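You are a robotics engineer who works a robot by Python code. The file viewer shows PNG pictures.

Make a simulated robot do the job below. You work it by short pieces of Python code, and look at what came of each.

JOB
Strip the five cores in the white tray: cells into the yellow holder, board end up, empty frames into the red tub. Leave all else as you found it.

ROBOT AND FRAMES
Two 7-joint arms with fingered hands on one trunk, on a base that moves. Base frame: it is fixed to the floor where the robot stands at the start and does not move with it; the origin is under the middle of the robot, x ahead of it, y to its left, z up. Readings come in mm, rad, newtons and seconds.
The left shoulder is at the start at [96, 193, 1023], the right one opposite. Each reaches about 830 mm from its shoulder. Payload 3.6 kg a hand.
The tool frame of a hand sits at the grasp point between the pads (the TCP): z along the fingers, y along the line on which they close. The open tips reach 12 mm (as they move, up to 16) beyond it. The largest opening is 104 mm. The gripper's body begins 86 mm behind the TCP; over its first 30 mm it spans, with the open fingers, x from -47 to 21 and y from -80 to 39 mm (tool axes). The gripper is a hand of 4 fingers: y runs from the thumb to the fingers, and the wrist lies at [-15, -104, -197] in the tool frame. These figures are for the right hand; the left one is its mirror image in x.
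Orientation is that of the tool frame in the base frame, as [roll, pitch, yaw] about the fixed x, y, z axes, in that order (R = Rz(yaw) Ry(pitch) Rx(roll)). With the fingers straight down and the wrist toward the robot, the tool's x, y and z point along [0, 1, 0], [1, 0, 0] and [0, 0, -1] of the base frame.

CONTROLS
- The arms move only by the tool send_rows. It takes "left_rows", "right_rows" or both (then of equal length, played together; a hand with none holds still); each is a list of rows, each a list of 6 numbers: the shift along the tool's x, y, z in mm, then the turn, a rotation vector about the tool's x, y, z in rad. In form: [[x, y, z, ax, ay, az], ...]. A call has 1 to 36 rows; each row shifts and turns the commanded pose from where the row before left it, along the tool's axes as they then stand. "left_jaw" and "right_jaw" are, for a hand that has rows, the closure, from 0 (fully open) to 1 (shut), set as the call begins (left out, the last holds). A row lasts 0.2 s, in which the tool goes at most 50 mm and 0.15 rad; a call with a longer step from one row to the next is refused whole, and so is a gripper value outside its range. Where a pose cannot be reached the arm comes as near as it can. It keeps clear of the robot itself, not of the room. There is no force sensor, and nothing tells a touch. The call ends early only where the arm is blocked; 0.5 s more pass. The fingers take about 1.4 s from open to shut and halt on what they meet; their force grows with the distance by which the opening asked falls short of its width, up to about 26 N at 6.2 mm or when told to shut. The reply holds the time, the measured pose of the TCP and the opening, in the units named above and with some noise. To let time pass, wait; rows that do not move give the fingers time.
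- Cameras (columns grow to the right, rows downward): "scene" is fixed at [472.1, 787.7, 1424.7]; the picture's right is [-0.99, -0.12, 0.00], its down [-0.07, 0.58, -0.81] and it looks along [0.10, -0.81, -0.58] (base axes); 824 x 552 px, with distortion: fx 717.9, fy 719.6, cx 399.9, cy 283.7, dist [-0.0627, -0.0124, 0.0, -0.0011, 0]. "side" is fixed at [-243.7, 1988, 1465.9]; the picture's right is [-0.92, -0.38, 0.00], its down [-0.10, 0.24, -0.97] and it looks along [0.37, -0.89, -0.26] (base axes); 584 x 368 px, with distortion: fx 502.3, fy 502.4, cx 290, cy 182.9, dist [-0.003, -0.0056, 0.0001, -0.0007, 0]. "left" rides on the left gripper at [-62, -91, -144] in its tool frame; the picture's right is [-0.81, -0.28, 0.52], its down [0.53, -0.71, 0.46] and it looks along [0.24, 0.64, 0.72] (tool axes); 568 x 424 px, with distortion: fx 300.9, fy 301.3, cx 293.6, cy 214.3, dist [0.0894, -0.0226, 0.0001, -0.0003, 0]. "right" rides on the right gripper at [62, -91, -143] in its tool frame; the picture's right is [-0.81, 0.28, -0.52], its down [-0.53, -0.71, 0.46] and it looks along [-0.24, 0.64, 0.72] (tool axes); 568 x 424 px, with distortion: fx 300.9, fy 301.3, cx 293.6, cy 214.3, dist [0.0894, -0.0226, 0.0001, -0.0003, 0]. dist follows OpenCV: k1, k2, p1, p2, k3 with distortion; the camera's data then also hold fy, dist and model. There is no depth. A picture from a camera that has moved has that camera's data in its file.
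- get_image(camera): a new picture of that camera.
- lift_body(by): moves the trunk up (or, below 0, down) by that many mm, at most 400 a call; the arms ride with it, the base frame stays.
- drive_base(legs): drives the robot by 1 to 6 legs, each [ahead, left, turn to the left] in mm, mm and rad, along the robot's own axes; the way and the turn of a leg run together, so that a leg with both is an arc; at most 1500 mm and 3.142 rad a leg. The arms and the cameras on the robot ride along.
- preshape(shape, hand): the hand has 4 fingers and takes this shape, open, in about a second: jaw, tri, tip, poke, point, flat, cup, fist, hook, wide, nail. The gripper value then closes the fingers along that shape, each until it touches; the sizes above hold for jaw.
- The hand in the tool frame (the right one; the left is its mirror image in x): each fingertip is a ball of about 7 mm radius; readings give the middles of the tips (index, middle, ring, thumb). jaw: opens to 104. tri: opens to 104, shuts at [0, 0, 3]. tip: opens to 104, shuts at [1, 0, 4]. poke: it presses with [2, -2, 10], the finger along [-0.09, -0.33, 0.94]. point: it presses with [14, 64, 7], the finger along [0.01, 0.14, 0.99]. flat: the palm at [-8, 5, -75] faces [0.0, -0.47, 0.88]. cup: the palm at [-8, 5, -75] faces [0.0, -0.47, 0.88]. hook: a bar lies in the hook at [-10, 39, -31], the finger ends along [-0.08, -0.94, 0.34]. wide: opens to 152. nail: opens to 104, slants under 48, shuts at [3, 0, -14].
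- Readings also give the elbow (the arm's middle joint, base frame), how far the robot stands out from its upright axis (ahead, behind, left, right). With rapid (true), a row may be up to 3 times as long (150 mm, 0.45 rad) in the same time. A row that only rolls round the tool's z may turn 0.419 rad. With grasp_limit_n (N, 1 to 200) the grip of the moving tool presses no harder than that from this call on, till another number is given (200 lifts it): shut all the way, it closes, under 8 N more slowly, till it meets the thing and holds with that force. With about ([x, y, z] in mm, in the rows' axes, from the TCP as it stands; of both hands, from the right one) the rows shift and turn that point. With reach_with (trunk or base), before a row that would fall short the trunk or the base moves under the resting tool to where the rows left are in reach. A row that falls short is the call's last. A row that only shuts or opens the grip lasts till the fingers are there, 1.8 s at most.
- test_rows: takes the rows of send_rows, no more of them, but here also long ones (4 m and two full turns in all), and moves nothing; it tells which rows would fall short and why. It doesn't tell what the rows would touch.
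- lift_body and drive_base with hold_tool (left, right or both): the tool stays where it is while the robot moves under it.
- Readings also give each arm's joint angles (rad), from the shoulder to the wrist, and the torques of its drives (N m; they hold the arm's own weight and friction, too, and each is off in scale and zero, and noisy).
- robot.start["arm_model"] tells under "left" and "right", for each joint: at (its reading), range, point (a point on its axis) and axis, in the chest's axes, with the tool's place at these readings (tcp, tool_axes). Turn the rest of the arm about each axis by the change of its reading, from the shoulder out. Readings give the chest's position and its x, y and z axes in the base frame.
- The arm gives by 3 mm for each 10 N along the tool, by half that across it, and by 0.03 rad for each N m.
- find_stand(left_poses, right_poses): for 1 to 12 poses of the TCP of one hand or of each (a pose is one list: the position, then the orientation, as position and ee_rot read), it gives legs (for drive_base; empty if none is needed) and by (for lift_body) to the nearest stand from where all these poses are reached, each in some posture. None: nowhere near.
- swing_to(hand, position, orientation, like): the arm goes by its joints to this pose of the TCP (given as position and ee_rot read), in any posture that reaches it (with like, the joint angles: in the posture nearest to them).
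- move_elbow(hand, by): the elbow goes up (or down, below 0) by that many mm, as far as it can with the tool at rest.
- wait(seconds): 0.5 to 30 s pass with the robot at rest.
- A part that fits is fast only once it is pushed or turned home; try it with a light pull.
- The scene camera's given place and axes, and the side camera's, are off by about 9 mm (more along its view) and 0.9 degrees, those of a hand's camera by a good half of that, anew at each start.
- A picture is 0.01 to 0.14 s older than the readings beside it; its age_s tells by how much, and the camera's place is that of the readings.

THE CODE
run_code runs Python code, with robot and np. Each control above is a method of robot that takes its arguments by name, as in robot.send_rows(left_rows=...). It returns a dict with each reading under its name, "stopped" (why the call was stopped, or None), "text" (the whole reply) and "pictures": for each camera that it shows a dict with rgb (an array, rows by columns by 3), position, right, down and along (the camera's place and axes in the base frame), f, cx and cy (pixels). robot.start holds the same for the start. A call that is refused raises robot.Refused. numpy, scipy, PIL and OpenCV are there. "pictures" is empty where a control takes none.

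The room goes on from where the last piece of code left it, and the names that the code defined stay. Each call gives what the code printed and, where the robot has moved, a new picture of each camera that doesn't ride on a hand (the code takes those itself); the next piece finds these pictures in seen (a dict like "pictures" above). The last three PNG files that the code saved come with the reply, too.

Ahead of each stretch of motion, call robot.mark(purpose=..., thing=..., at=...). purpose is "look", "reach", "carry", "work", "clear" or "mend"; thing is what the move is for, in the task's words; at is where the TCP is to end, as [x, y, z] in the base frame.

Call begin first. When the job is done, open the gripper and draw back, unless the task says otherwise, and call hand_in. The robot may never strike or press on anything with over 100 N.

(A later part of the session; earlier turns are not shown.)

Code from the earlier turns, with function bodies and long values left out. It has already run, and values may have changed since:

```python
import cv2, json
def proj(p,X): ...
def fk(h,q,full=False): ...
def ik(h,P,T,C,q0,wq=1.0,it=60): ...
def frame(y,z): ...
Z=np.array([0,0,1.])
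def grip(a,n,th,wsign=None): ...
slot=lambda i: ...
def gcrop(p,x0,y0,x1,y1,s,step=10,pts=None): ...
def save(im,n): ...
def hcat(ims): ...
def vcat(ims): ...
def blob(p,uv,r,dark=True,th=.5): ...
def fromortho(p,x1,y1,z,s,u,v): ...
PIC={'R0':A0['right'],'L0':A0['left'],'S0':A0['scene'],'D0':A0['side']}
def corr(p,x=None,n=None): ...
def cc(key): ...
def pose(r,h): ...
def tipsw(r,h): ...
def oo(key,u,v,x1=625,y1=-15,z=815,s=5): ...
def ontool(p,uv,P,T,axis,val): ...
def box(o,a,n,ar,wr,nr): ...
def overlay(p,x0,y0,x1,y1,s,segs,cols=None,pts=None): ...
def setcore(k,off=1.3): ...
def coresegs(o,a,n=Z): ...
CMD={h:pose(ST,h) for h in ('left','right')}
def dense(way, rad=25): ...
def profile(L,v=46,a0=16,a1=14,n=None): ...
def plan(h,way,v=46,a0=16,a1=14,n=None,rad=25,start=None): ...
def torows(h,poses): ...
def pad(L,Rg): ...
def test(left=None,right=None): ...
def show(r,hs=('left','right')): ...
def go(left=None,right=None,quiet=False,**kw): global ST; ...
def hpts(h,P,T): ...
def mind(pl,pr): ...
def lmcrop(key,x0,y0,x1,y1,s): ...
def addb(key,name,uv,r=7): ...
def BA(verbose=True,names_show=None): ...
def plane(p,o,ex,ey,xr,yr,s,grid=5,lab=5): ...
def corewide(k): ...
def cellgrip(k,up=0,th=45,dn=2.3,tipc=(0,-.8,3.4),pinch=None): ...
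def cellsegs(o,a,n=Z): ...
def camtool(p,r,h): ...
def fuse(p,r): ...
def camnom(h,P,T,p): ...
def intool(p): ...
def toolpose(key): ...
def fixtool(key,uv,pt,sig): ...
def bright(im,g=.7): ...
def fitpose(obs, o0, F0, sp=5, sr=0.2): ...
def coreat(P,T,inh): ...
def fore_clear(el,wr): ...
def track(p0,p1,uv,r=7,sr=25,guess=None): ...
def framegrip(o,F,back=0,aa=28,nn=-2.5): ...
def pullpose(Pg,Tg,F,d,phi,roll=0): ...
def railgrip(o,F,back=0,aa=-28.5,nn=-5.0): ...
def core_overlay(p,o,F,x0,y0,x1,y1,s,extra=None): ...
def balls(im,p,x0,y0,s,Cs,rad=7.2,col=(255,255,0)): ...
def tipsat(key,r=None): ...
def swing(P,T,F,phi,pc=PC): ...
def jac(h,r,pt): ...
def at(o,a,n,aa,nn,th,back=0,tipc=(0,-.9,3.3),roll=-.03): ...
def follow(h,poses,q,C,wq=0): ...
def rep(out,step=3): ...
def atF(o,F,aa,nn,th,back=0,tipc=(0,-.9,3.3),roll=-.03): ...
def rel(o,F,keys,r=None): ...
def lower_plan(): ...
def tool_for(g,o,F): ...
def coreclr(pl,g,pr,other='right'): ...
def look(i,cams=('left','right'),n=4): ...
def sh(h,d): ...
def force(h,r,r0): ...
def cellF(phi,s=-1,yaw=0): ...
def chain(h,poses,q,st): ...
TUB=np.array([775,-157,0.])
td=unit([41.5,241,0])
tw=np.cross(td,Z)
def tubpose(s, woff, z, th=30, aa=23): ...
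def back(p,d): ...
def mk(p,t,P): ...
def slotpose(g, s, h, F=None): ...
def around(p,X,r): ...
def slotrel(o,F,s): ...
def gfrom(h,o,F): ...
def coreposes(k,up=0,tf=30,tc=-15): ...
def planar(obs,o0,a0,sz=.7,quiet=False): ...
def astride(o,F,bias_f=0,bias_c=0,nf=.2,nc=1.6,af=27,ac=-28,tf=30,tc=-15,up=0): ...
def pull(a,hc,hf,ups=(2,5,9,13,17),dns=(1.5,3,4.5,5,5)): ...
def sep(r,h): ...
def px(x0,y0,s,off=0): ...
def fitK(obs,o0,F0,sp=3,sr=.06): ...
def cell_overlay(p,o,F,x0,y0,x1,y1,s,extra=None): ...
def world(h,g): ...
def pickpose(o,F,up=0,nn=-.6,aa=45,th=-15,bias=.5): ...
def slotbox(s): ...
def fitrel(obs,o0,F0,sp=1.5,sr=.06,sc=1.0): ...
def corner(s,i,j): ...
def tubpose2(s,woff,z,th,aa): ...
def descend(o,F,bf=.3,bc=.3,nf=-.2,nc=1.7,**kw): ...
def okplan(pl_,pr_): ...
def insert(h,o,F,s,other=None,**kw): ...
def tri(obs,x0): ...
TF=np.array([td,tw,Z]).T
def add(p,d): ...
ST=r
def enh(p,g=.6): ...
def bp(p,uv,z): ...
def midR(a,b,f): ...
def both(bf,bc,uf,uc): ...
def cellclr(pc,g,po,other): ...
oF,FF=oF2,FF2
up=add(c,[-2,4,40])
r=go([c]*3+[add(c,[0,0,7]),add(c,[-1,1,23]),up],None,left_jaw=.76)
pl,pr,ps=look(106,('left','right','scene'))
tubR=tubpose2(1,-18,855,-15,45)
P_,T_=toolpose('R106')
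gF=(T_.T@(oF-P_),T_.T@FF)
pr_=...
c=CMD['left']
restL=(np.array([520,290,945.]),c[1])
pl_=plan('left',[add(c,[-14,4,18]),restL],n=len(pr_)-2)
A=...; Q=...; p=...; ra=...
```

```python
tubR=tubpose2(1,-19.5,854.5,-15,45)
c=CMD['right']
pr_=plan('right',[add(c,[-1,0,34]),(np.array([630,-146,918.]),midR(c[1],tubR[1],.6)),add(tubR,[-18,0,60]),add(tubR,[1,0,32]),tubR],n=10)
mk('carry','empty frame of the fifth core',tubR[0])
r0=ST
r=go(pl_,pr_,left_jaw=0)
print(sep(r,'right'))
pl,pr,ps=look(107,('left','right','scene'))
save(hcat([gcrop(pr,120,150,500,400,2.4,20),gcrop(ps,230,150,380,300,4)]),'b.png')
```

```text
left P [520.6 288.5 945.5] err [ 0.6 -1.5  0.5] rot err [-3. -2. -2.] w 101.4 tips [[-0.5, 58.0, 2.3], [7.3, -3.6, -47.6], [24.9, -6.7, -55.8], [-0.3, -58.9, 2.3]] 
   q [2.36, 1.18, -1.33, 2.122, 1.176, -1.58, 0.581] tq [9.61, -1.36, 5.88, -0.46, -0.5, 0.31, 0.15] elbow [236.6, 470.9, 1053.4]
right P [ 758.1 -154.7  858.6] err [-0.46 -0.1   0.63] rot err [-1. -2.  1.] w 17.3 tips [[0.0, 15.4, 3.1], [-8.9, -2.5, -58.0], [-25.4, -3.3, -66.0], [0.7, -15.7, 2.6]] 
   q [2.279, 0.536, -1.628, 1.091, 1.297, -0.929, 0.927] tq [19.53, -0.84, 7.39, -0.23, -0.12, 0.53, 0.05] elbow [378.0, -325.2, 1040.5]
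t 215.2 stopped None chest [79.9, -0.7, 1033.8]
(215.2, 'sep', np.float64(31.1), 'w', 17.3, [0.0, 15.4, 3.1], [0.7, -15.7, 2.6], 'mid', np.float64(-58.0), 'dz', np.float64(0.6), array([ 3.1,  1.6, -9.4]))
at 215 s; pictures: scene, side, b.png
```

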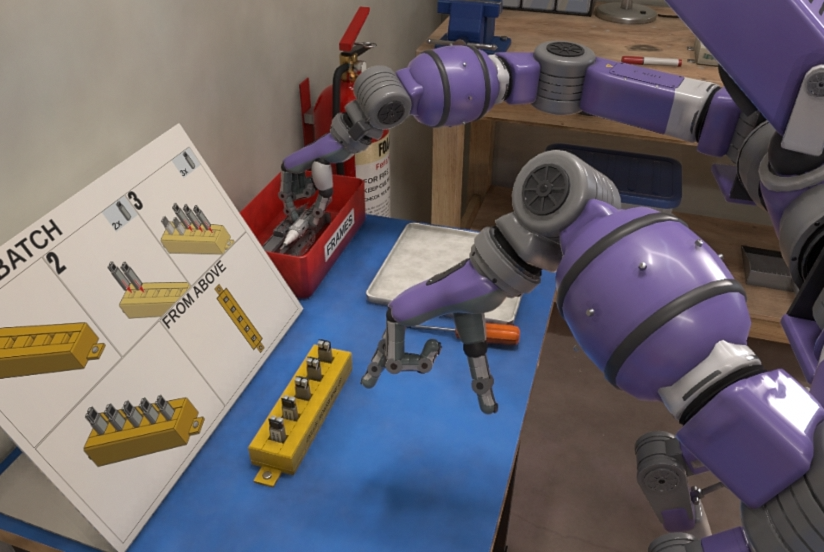

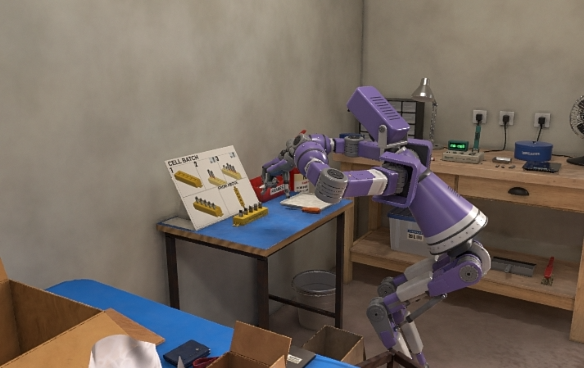

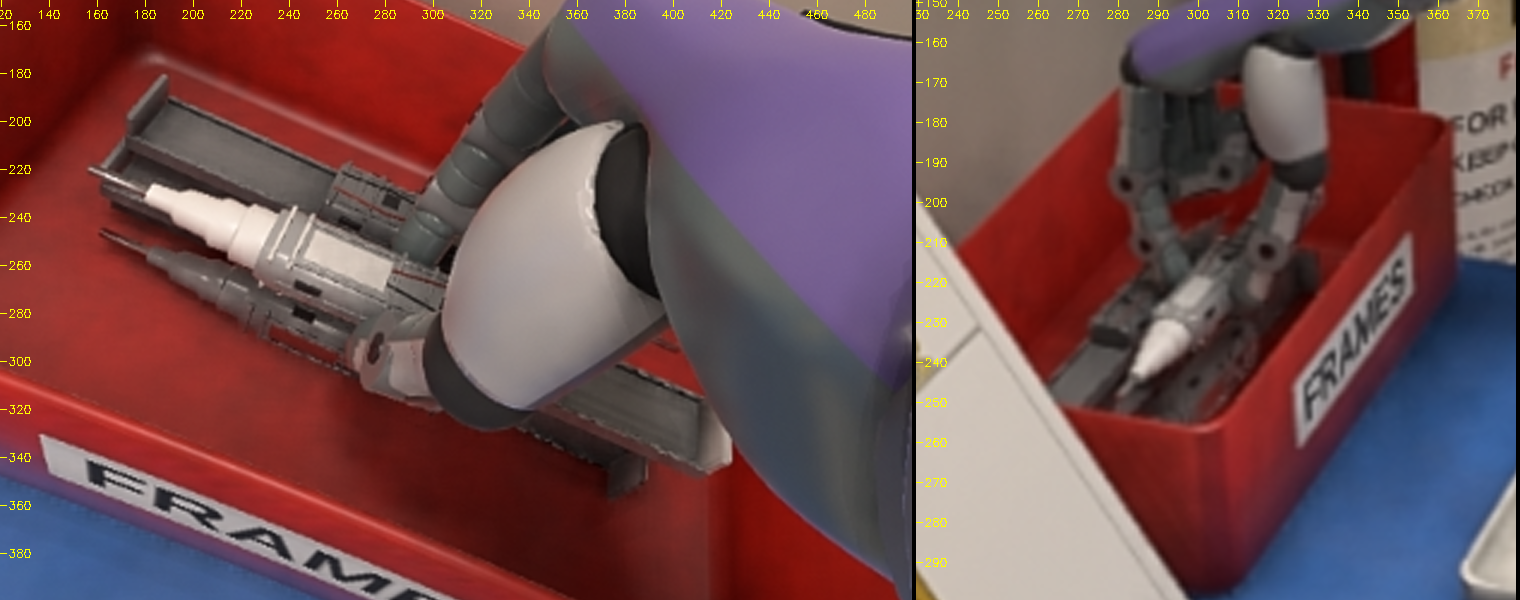

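```python
c=CMD['right'];up=add(c,[-2,0,50])
mk('clear','empty frame of the fifth core',up[0])
r=go(None,[c]*3+[add(c,[0,0,8]),add(c,[-1,0,28]),up],right_jaw=.775)
pr,ps=look(108,('right','scene'))
save(hcat([gcrop(pr,120,150,500,400,2.4,20),gcrop(ps,230,150,380,300,4)]),'b.png')
```

```text
right P [ 756.7 -155.1  909.9] err [ 0.14 -0.5   1.93] rot err [-1. -2.  0.] w 22.8 tips [[0.2, 18.2, 4.0], [-9.1, -3.4, -46.8], [-25.7, -6.4, -56.3], [-0.1, -19.8, 3.0]] 
   q [2.381, 0.529, -1.632, 1.079, 1.372, -1.005, 0.89] tq [19.08, -1.32, 7.15, -0.24, -0.19, 0.51, 0.08] elbow [376.1, -324.4, 1065.3]
t 217.5 stopped None chest [80.7, 0.2, 1032.0]
at 217 s; pictures: scene, side, b.png
```

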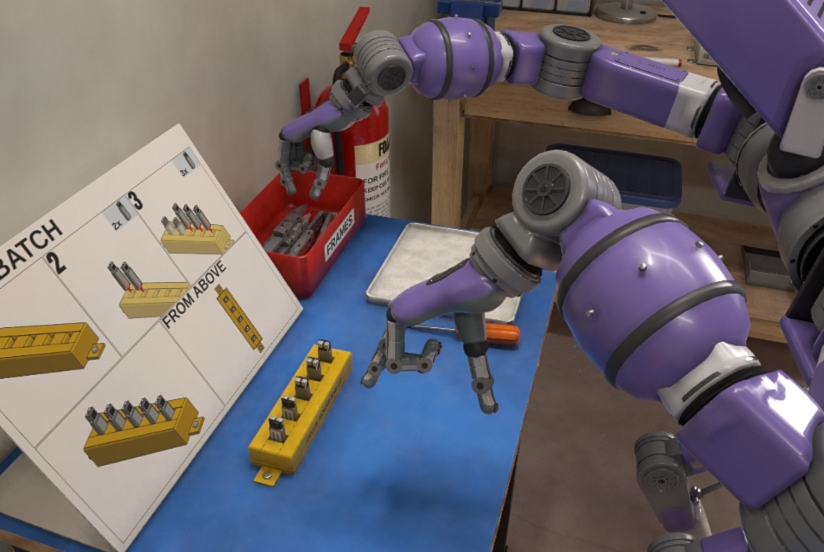

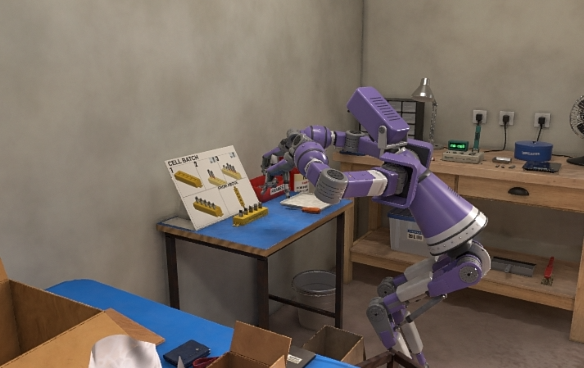

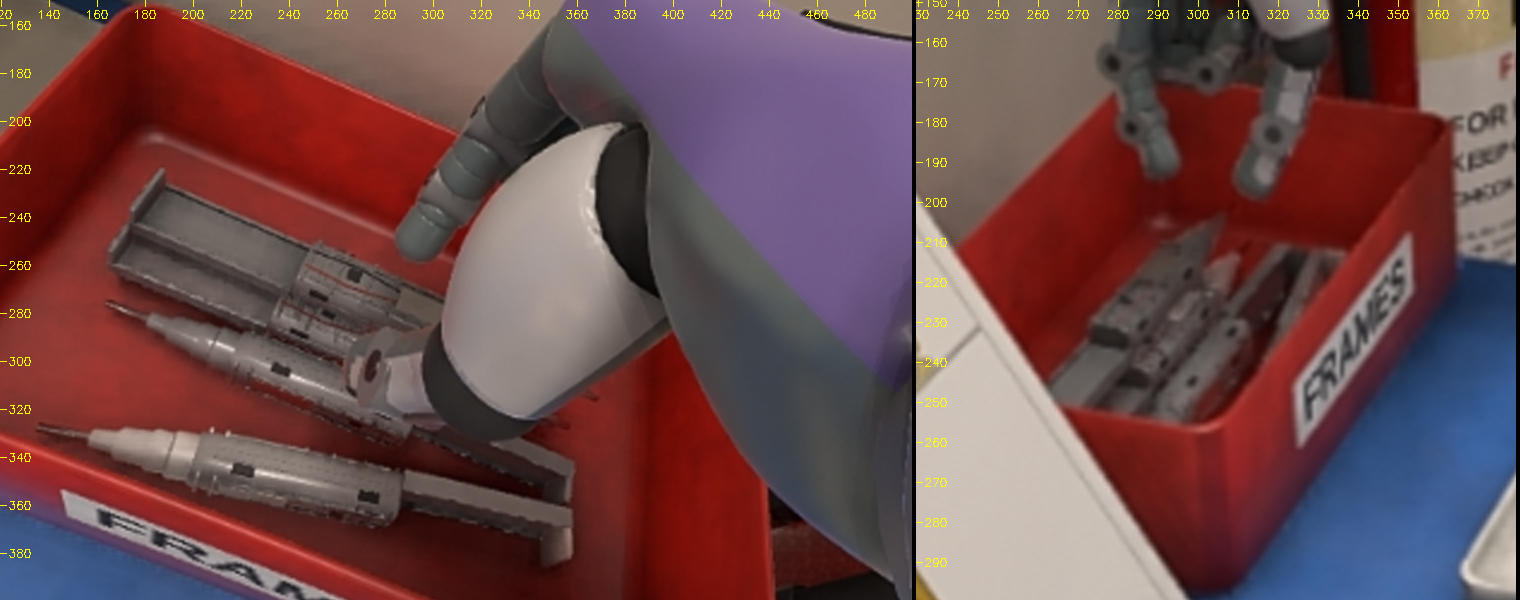

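```python
p108=pr
c=CMD['right'];restR=(np.array([520,-230,960.]),c[1])
pr_=plan('right',[add(c,[-25,-6,22]),restR]);print(len(pr_),okplan(None,pr_))
mk('clear','red tub',restR[0])
r=go(None,pr_,right_jaw=0)
pl,pr,ps=look(109,('left','right','scene'))
save(hcat([pl['rgb'],pr['rgb']]),'a.png')
save(hcat([gcrop(enh(ps,.85),240,330,360,490,5,20),gcrop(enh(ps,.85),230,160,380,310,5,20)]),'b.png')
A=[TUB+td*d+tw*15+Z*807 for d in (-93,-78,0,80)]
save(gcrop(enh(p108,.7),150,205,390,365,6,20,pts=[proj(p108,X)[0] for X in A]),'c.png')
print([k for k in PIC if not (k[0] in 'LRS' and k[1:].isdigit())][:20], robot.start['pictures'].keys())
```

```text
[('right', np.float64(0.0), np.float64(0.37), 281)]
8 True
right P [ 519.2 -229.7  961.8] err [-0.8  0.3  1.8] rot err [-0. -3. -1.] w 97.1 tips [[0.3, 57.6, 2.0], [-9.1, -3.4, -46.8], [-25.7, -6.4, -56.3], [0.2, -60.4, 2.4]] 
   q [2.567, 1.262, -1.548, 2.154, 1.36, -1.295, 1.201] tq [9.72, -3.78, 7.32, -1.46, -0.32, 0.36, 0.03] elbow [205.3, -480.5, 1066.7]
t 219.5 stopped None chest [79.2, -0.1, 1036.0]
['D0'] dict_keys(['scene', 'right', 'left', 'side'])
at 221 s; pictures: scene, side, a.png, b.png, c.png
```

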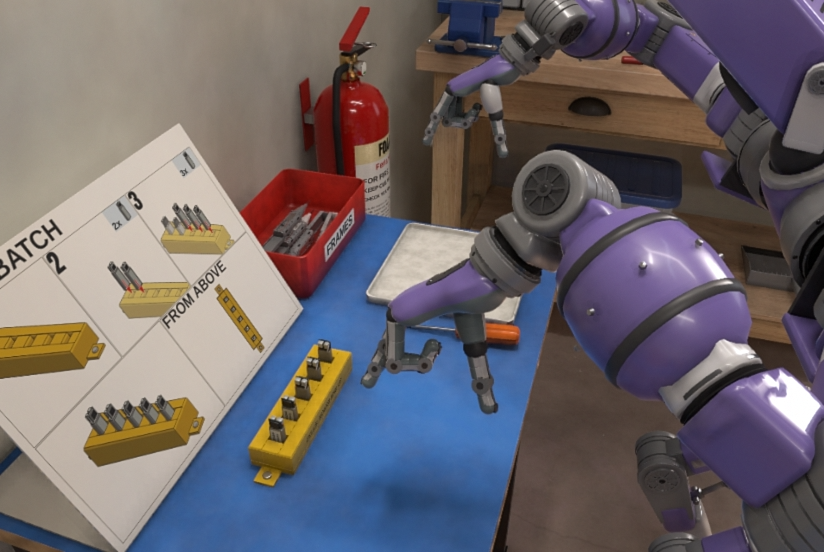

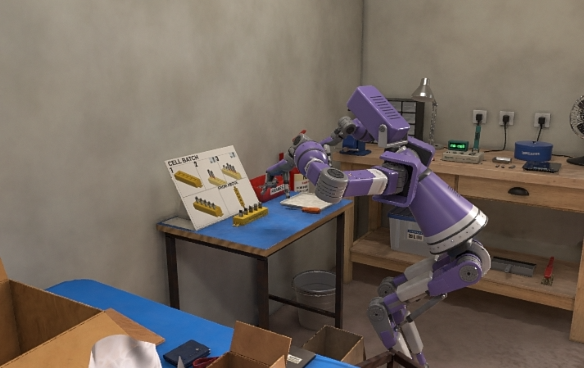

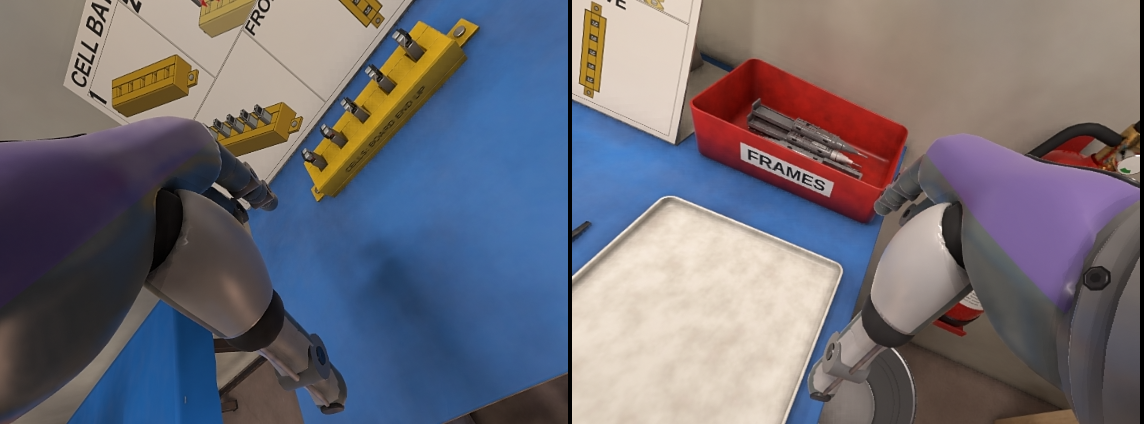

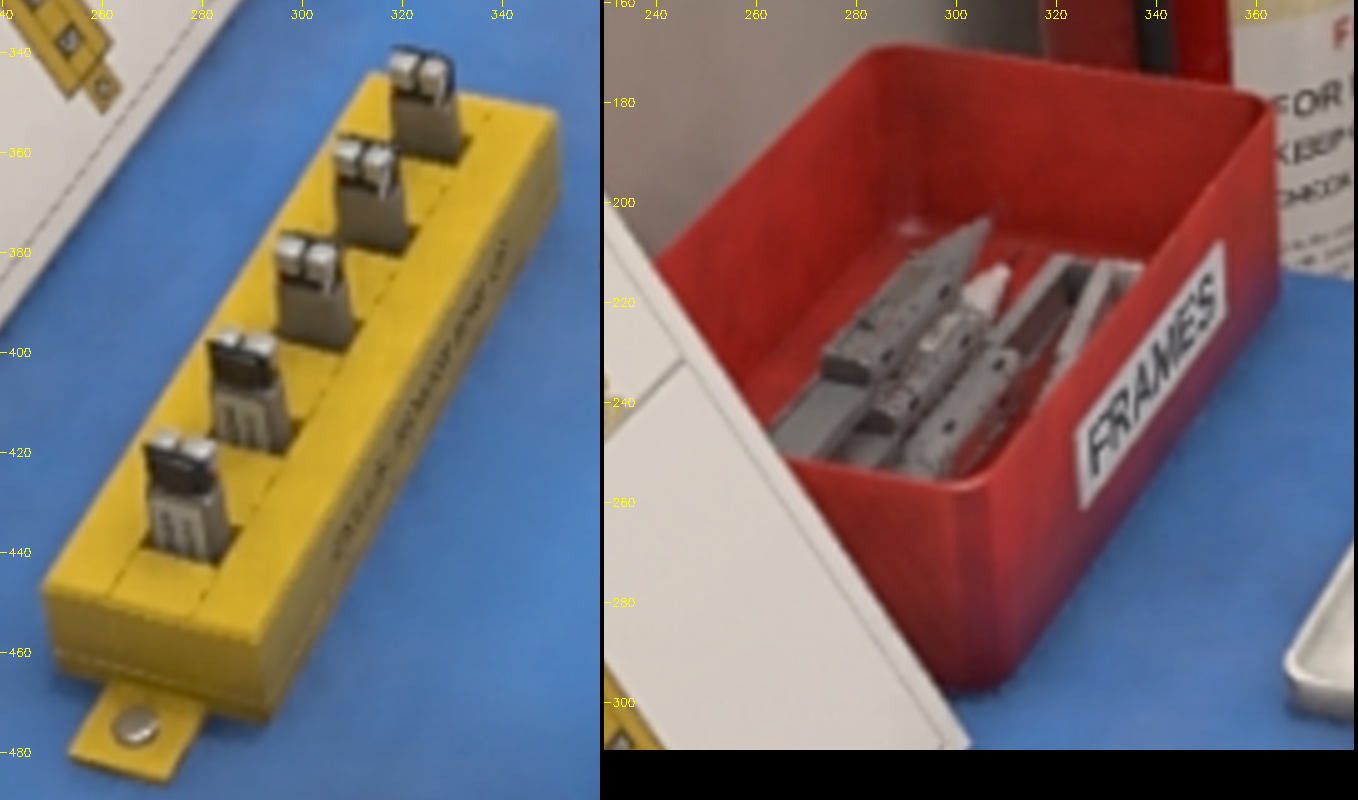

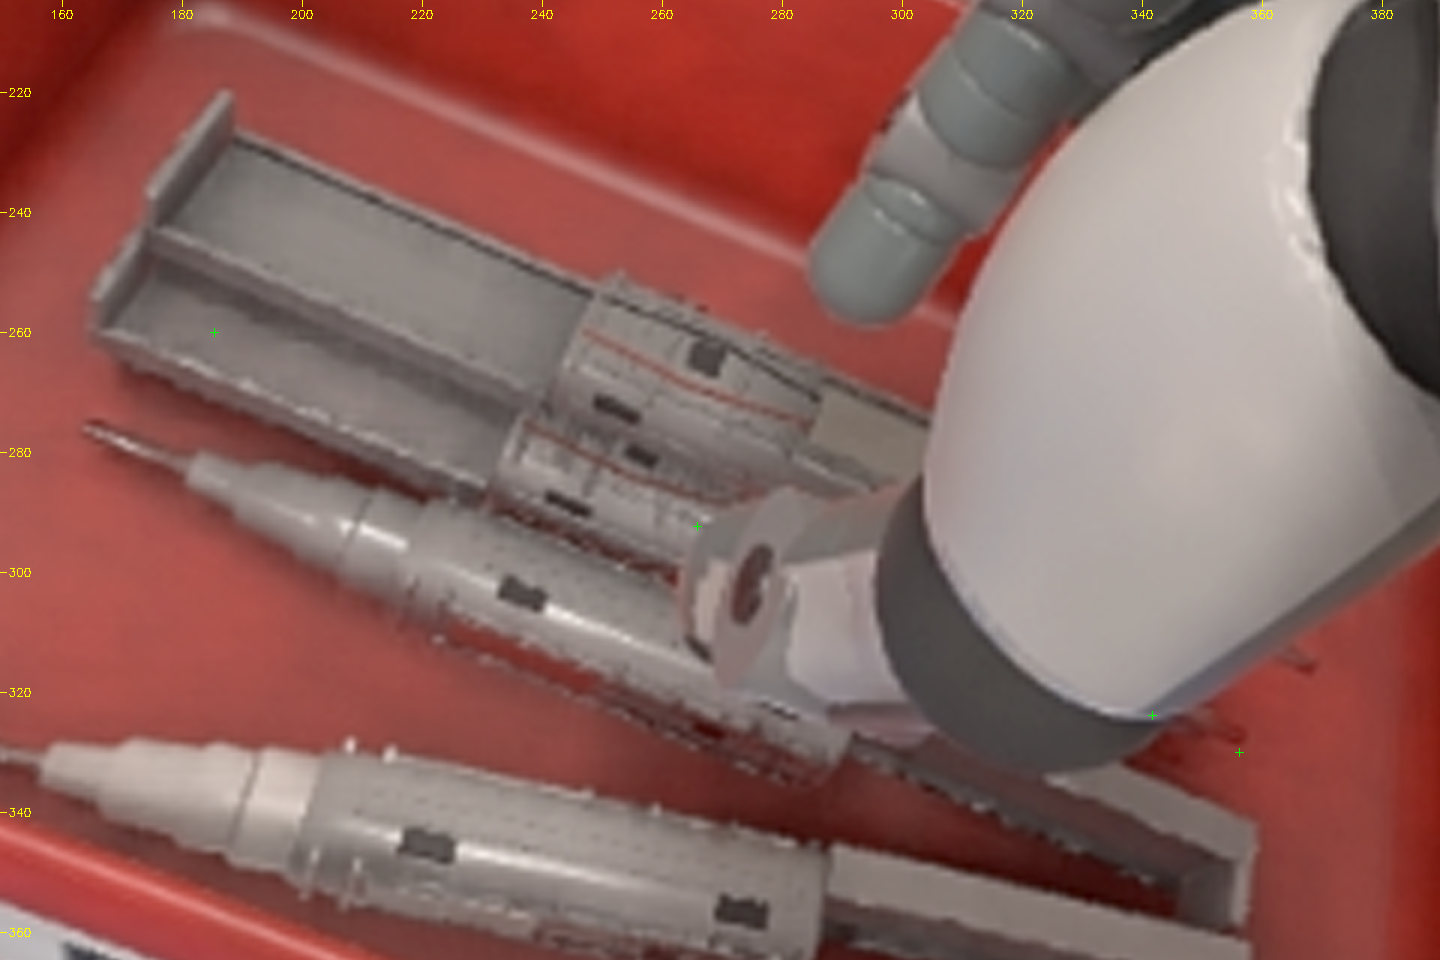

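```python
s0=robot.start['pictures']['scene']['rgb'];s1=ps['rgb']
cr=lambda im:cv2.resize(im[110:500,150:580],None,fx=1.8,fy=1.8,interpolation=cv2.INTER_CUBIC)
save(hcat([cr(s0),cr(s1)]),'a.png')
save(cr(((s0.astype(int)+s1)//2).astype(np.uint8)),'b.png')
save(gcrop(enh(pr,.75),160,80,330,200,8,20),'c.png')
```

```text
at 221 s; pictures: a.png, b.png, c.png
```

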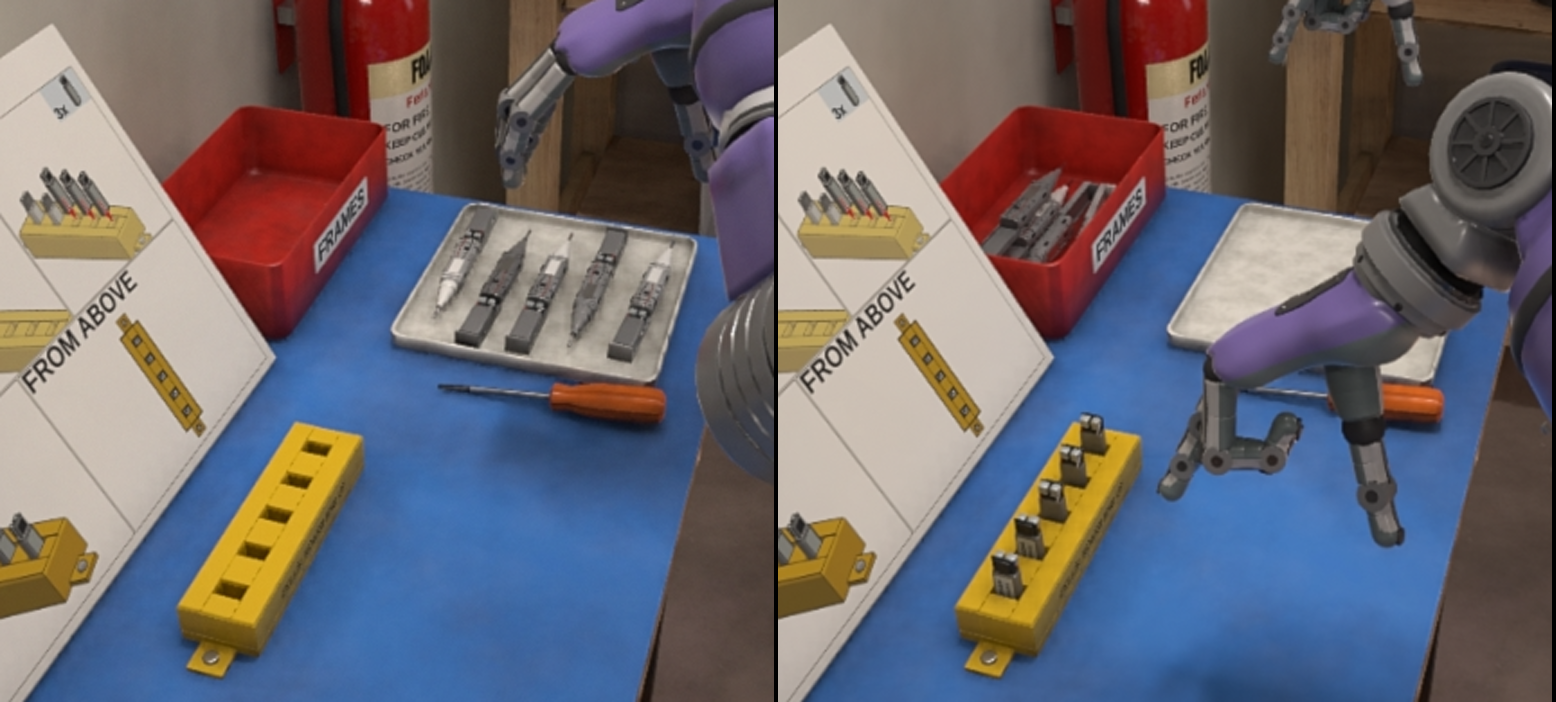

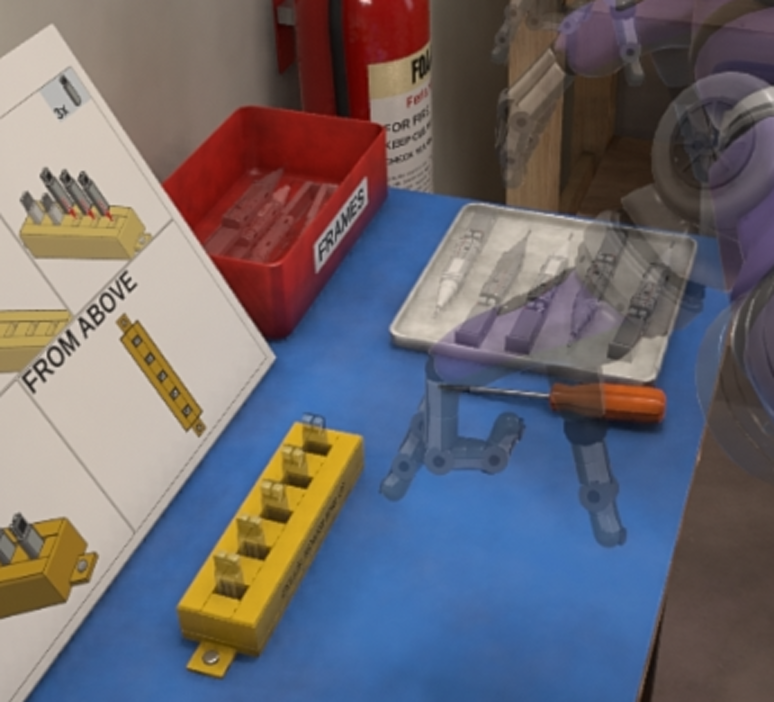

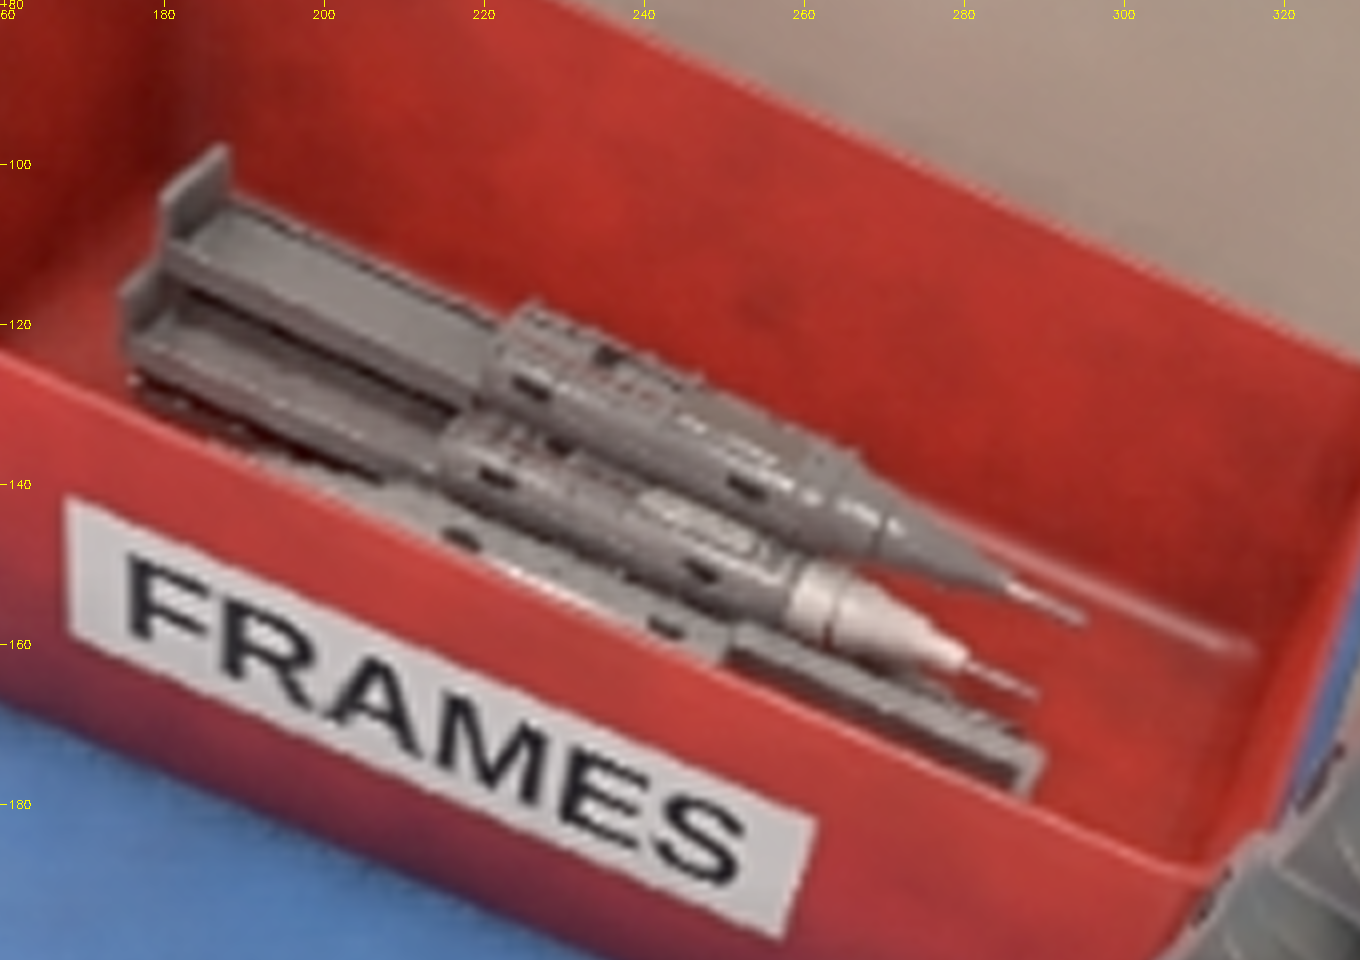

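Request:
hand_in()

```text
Handed in.
```

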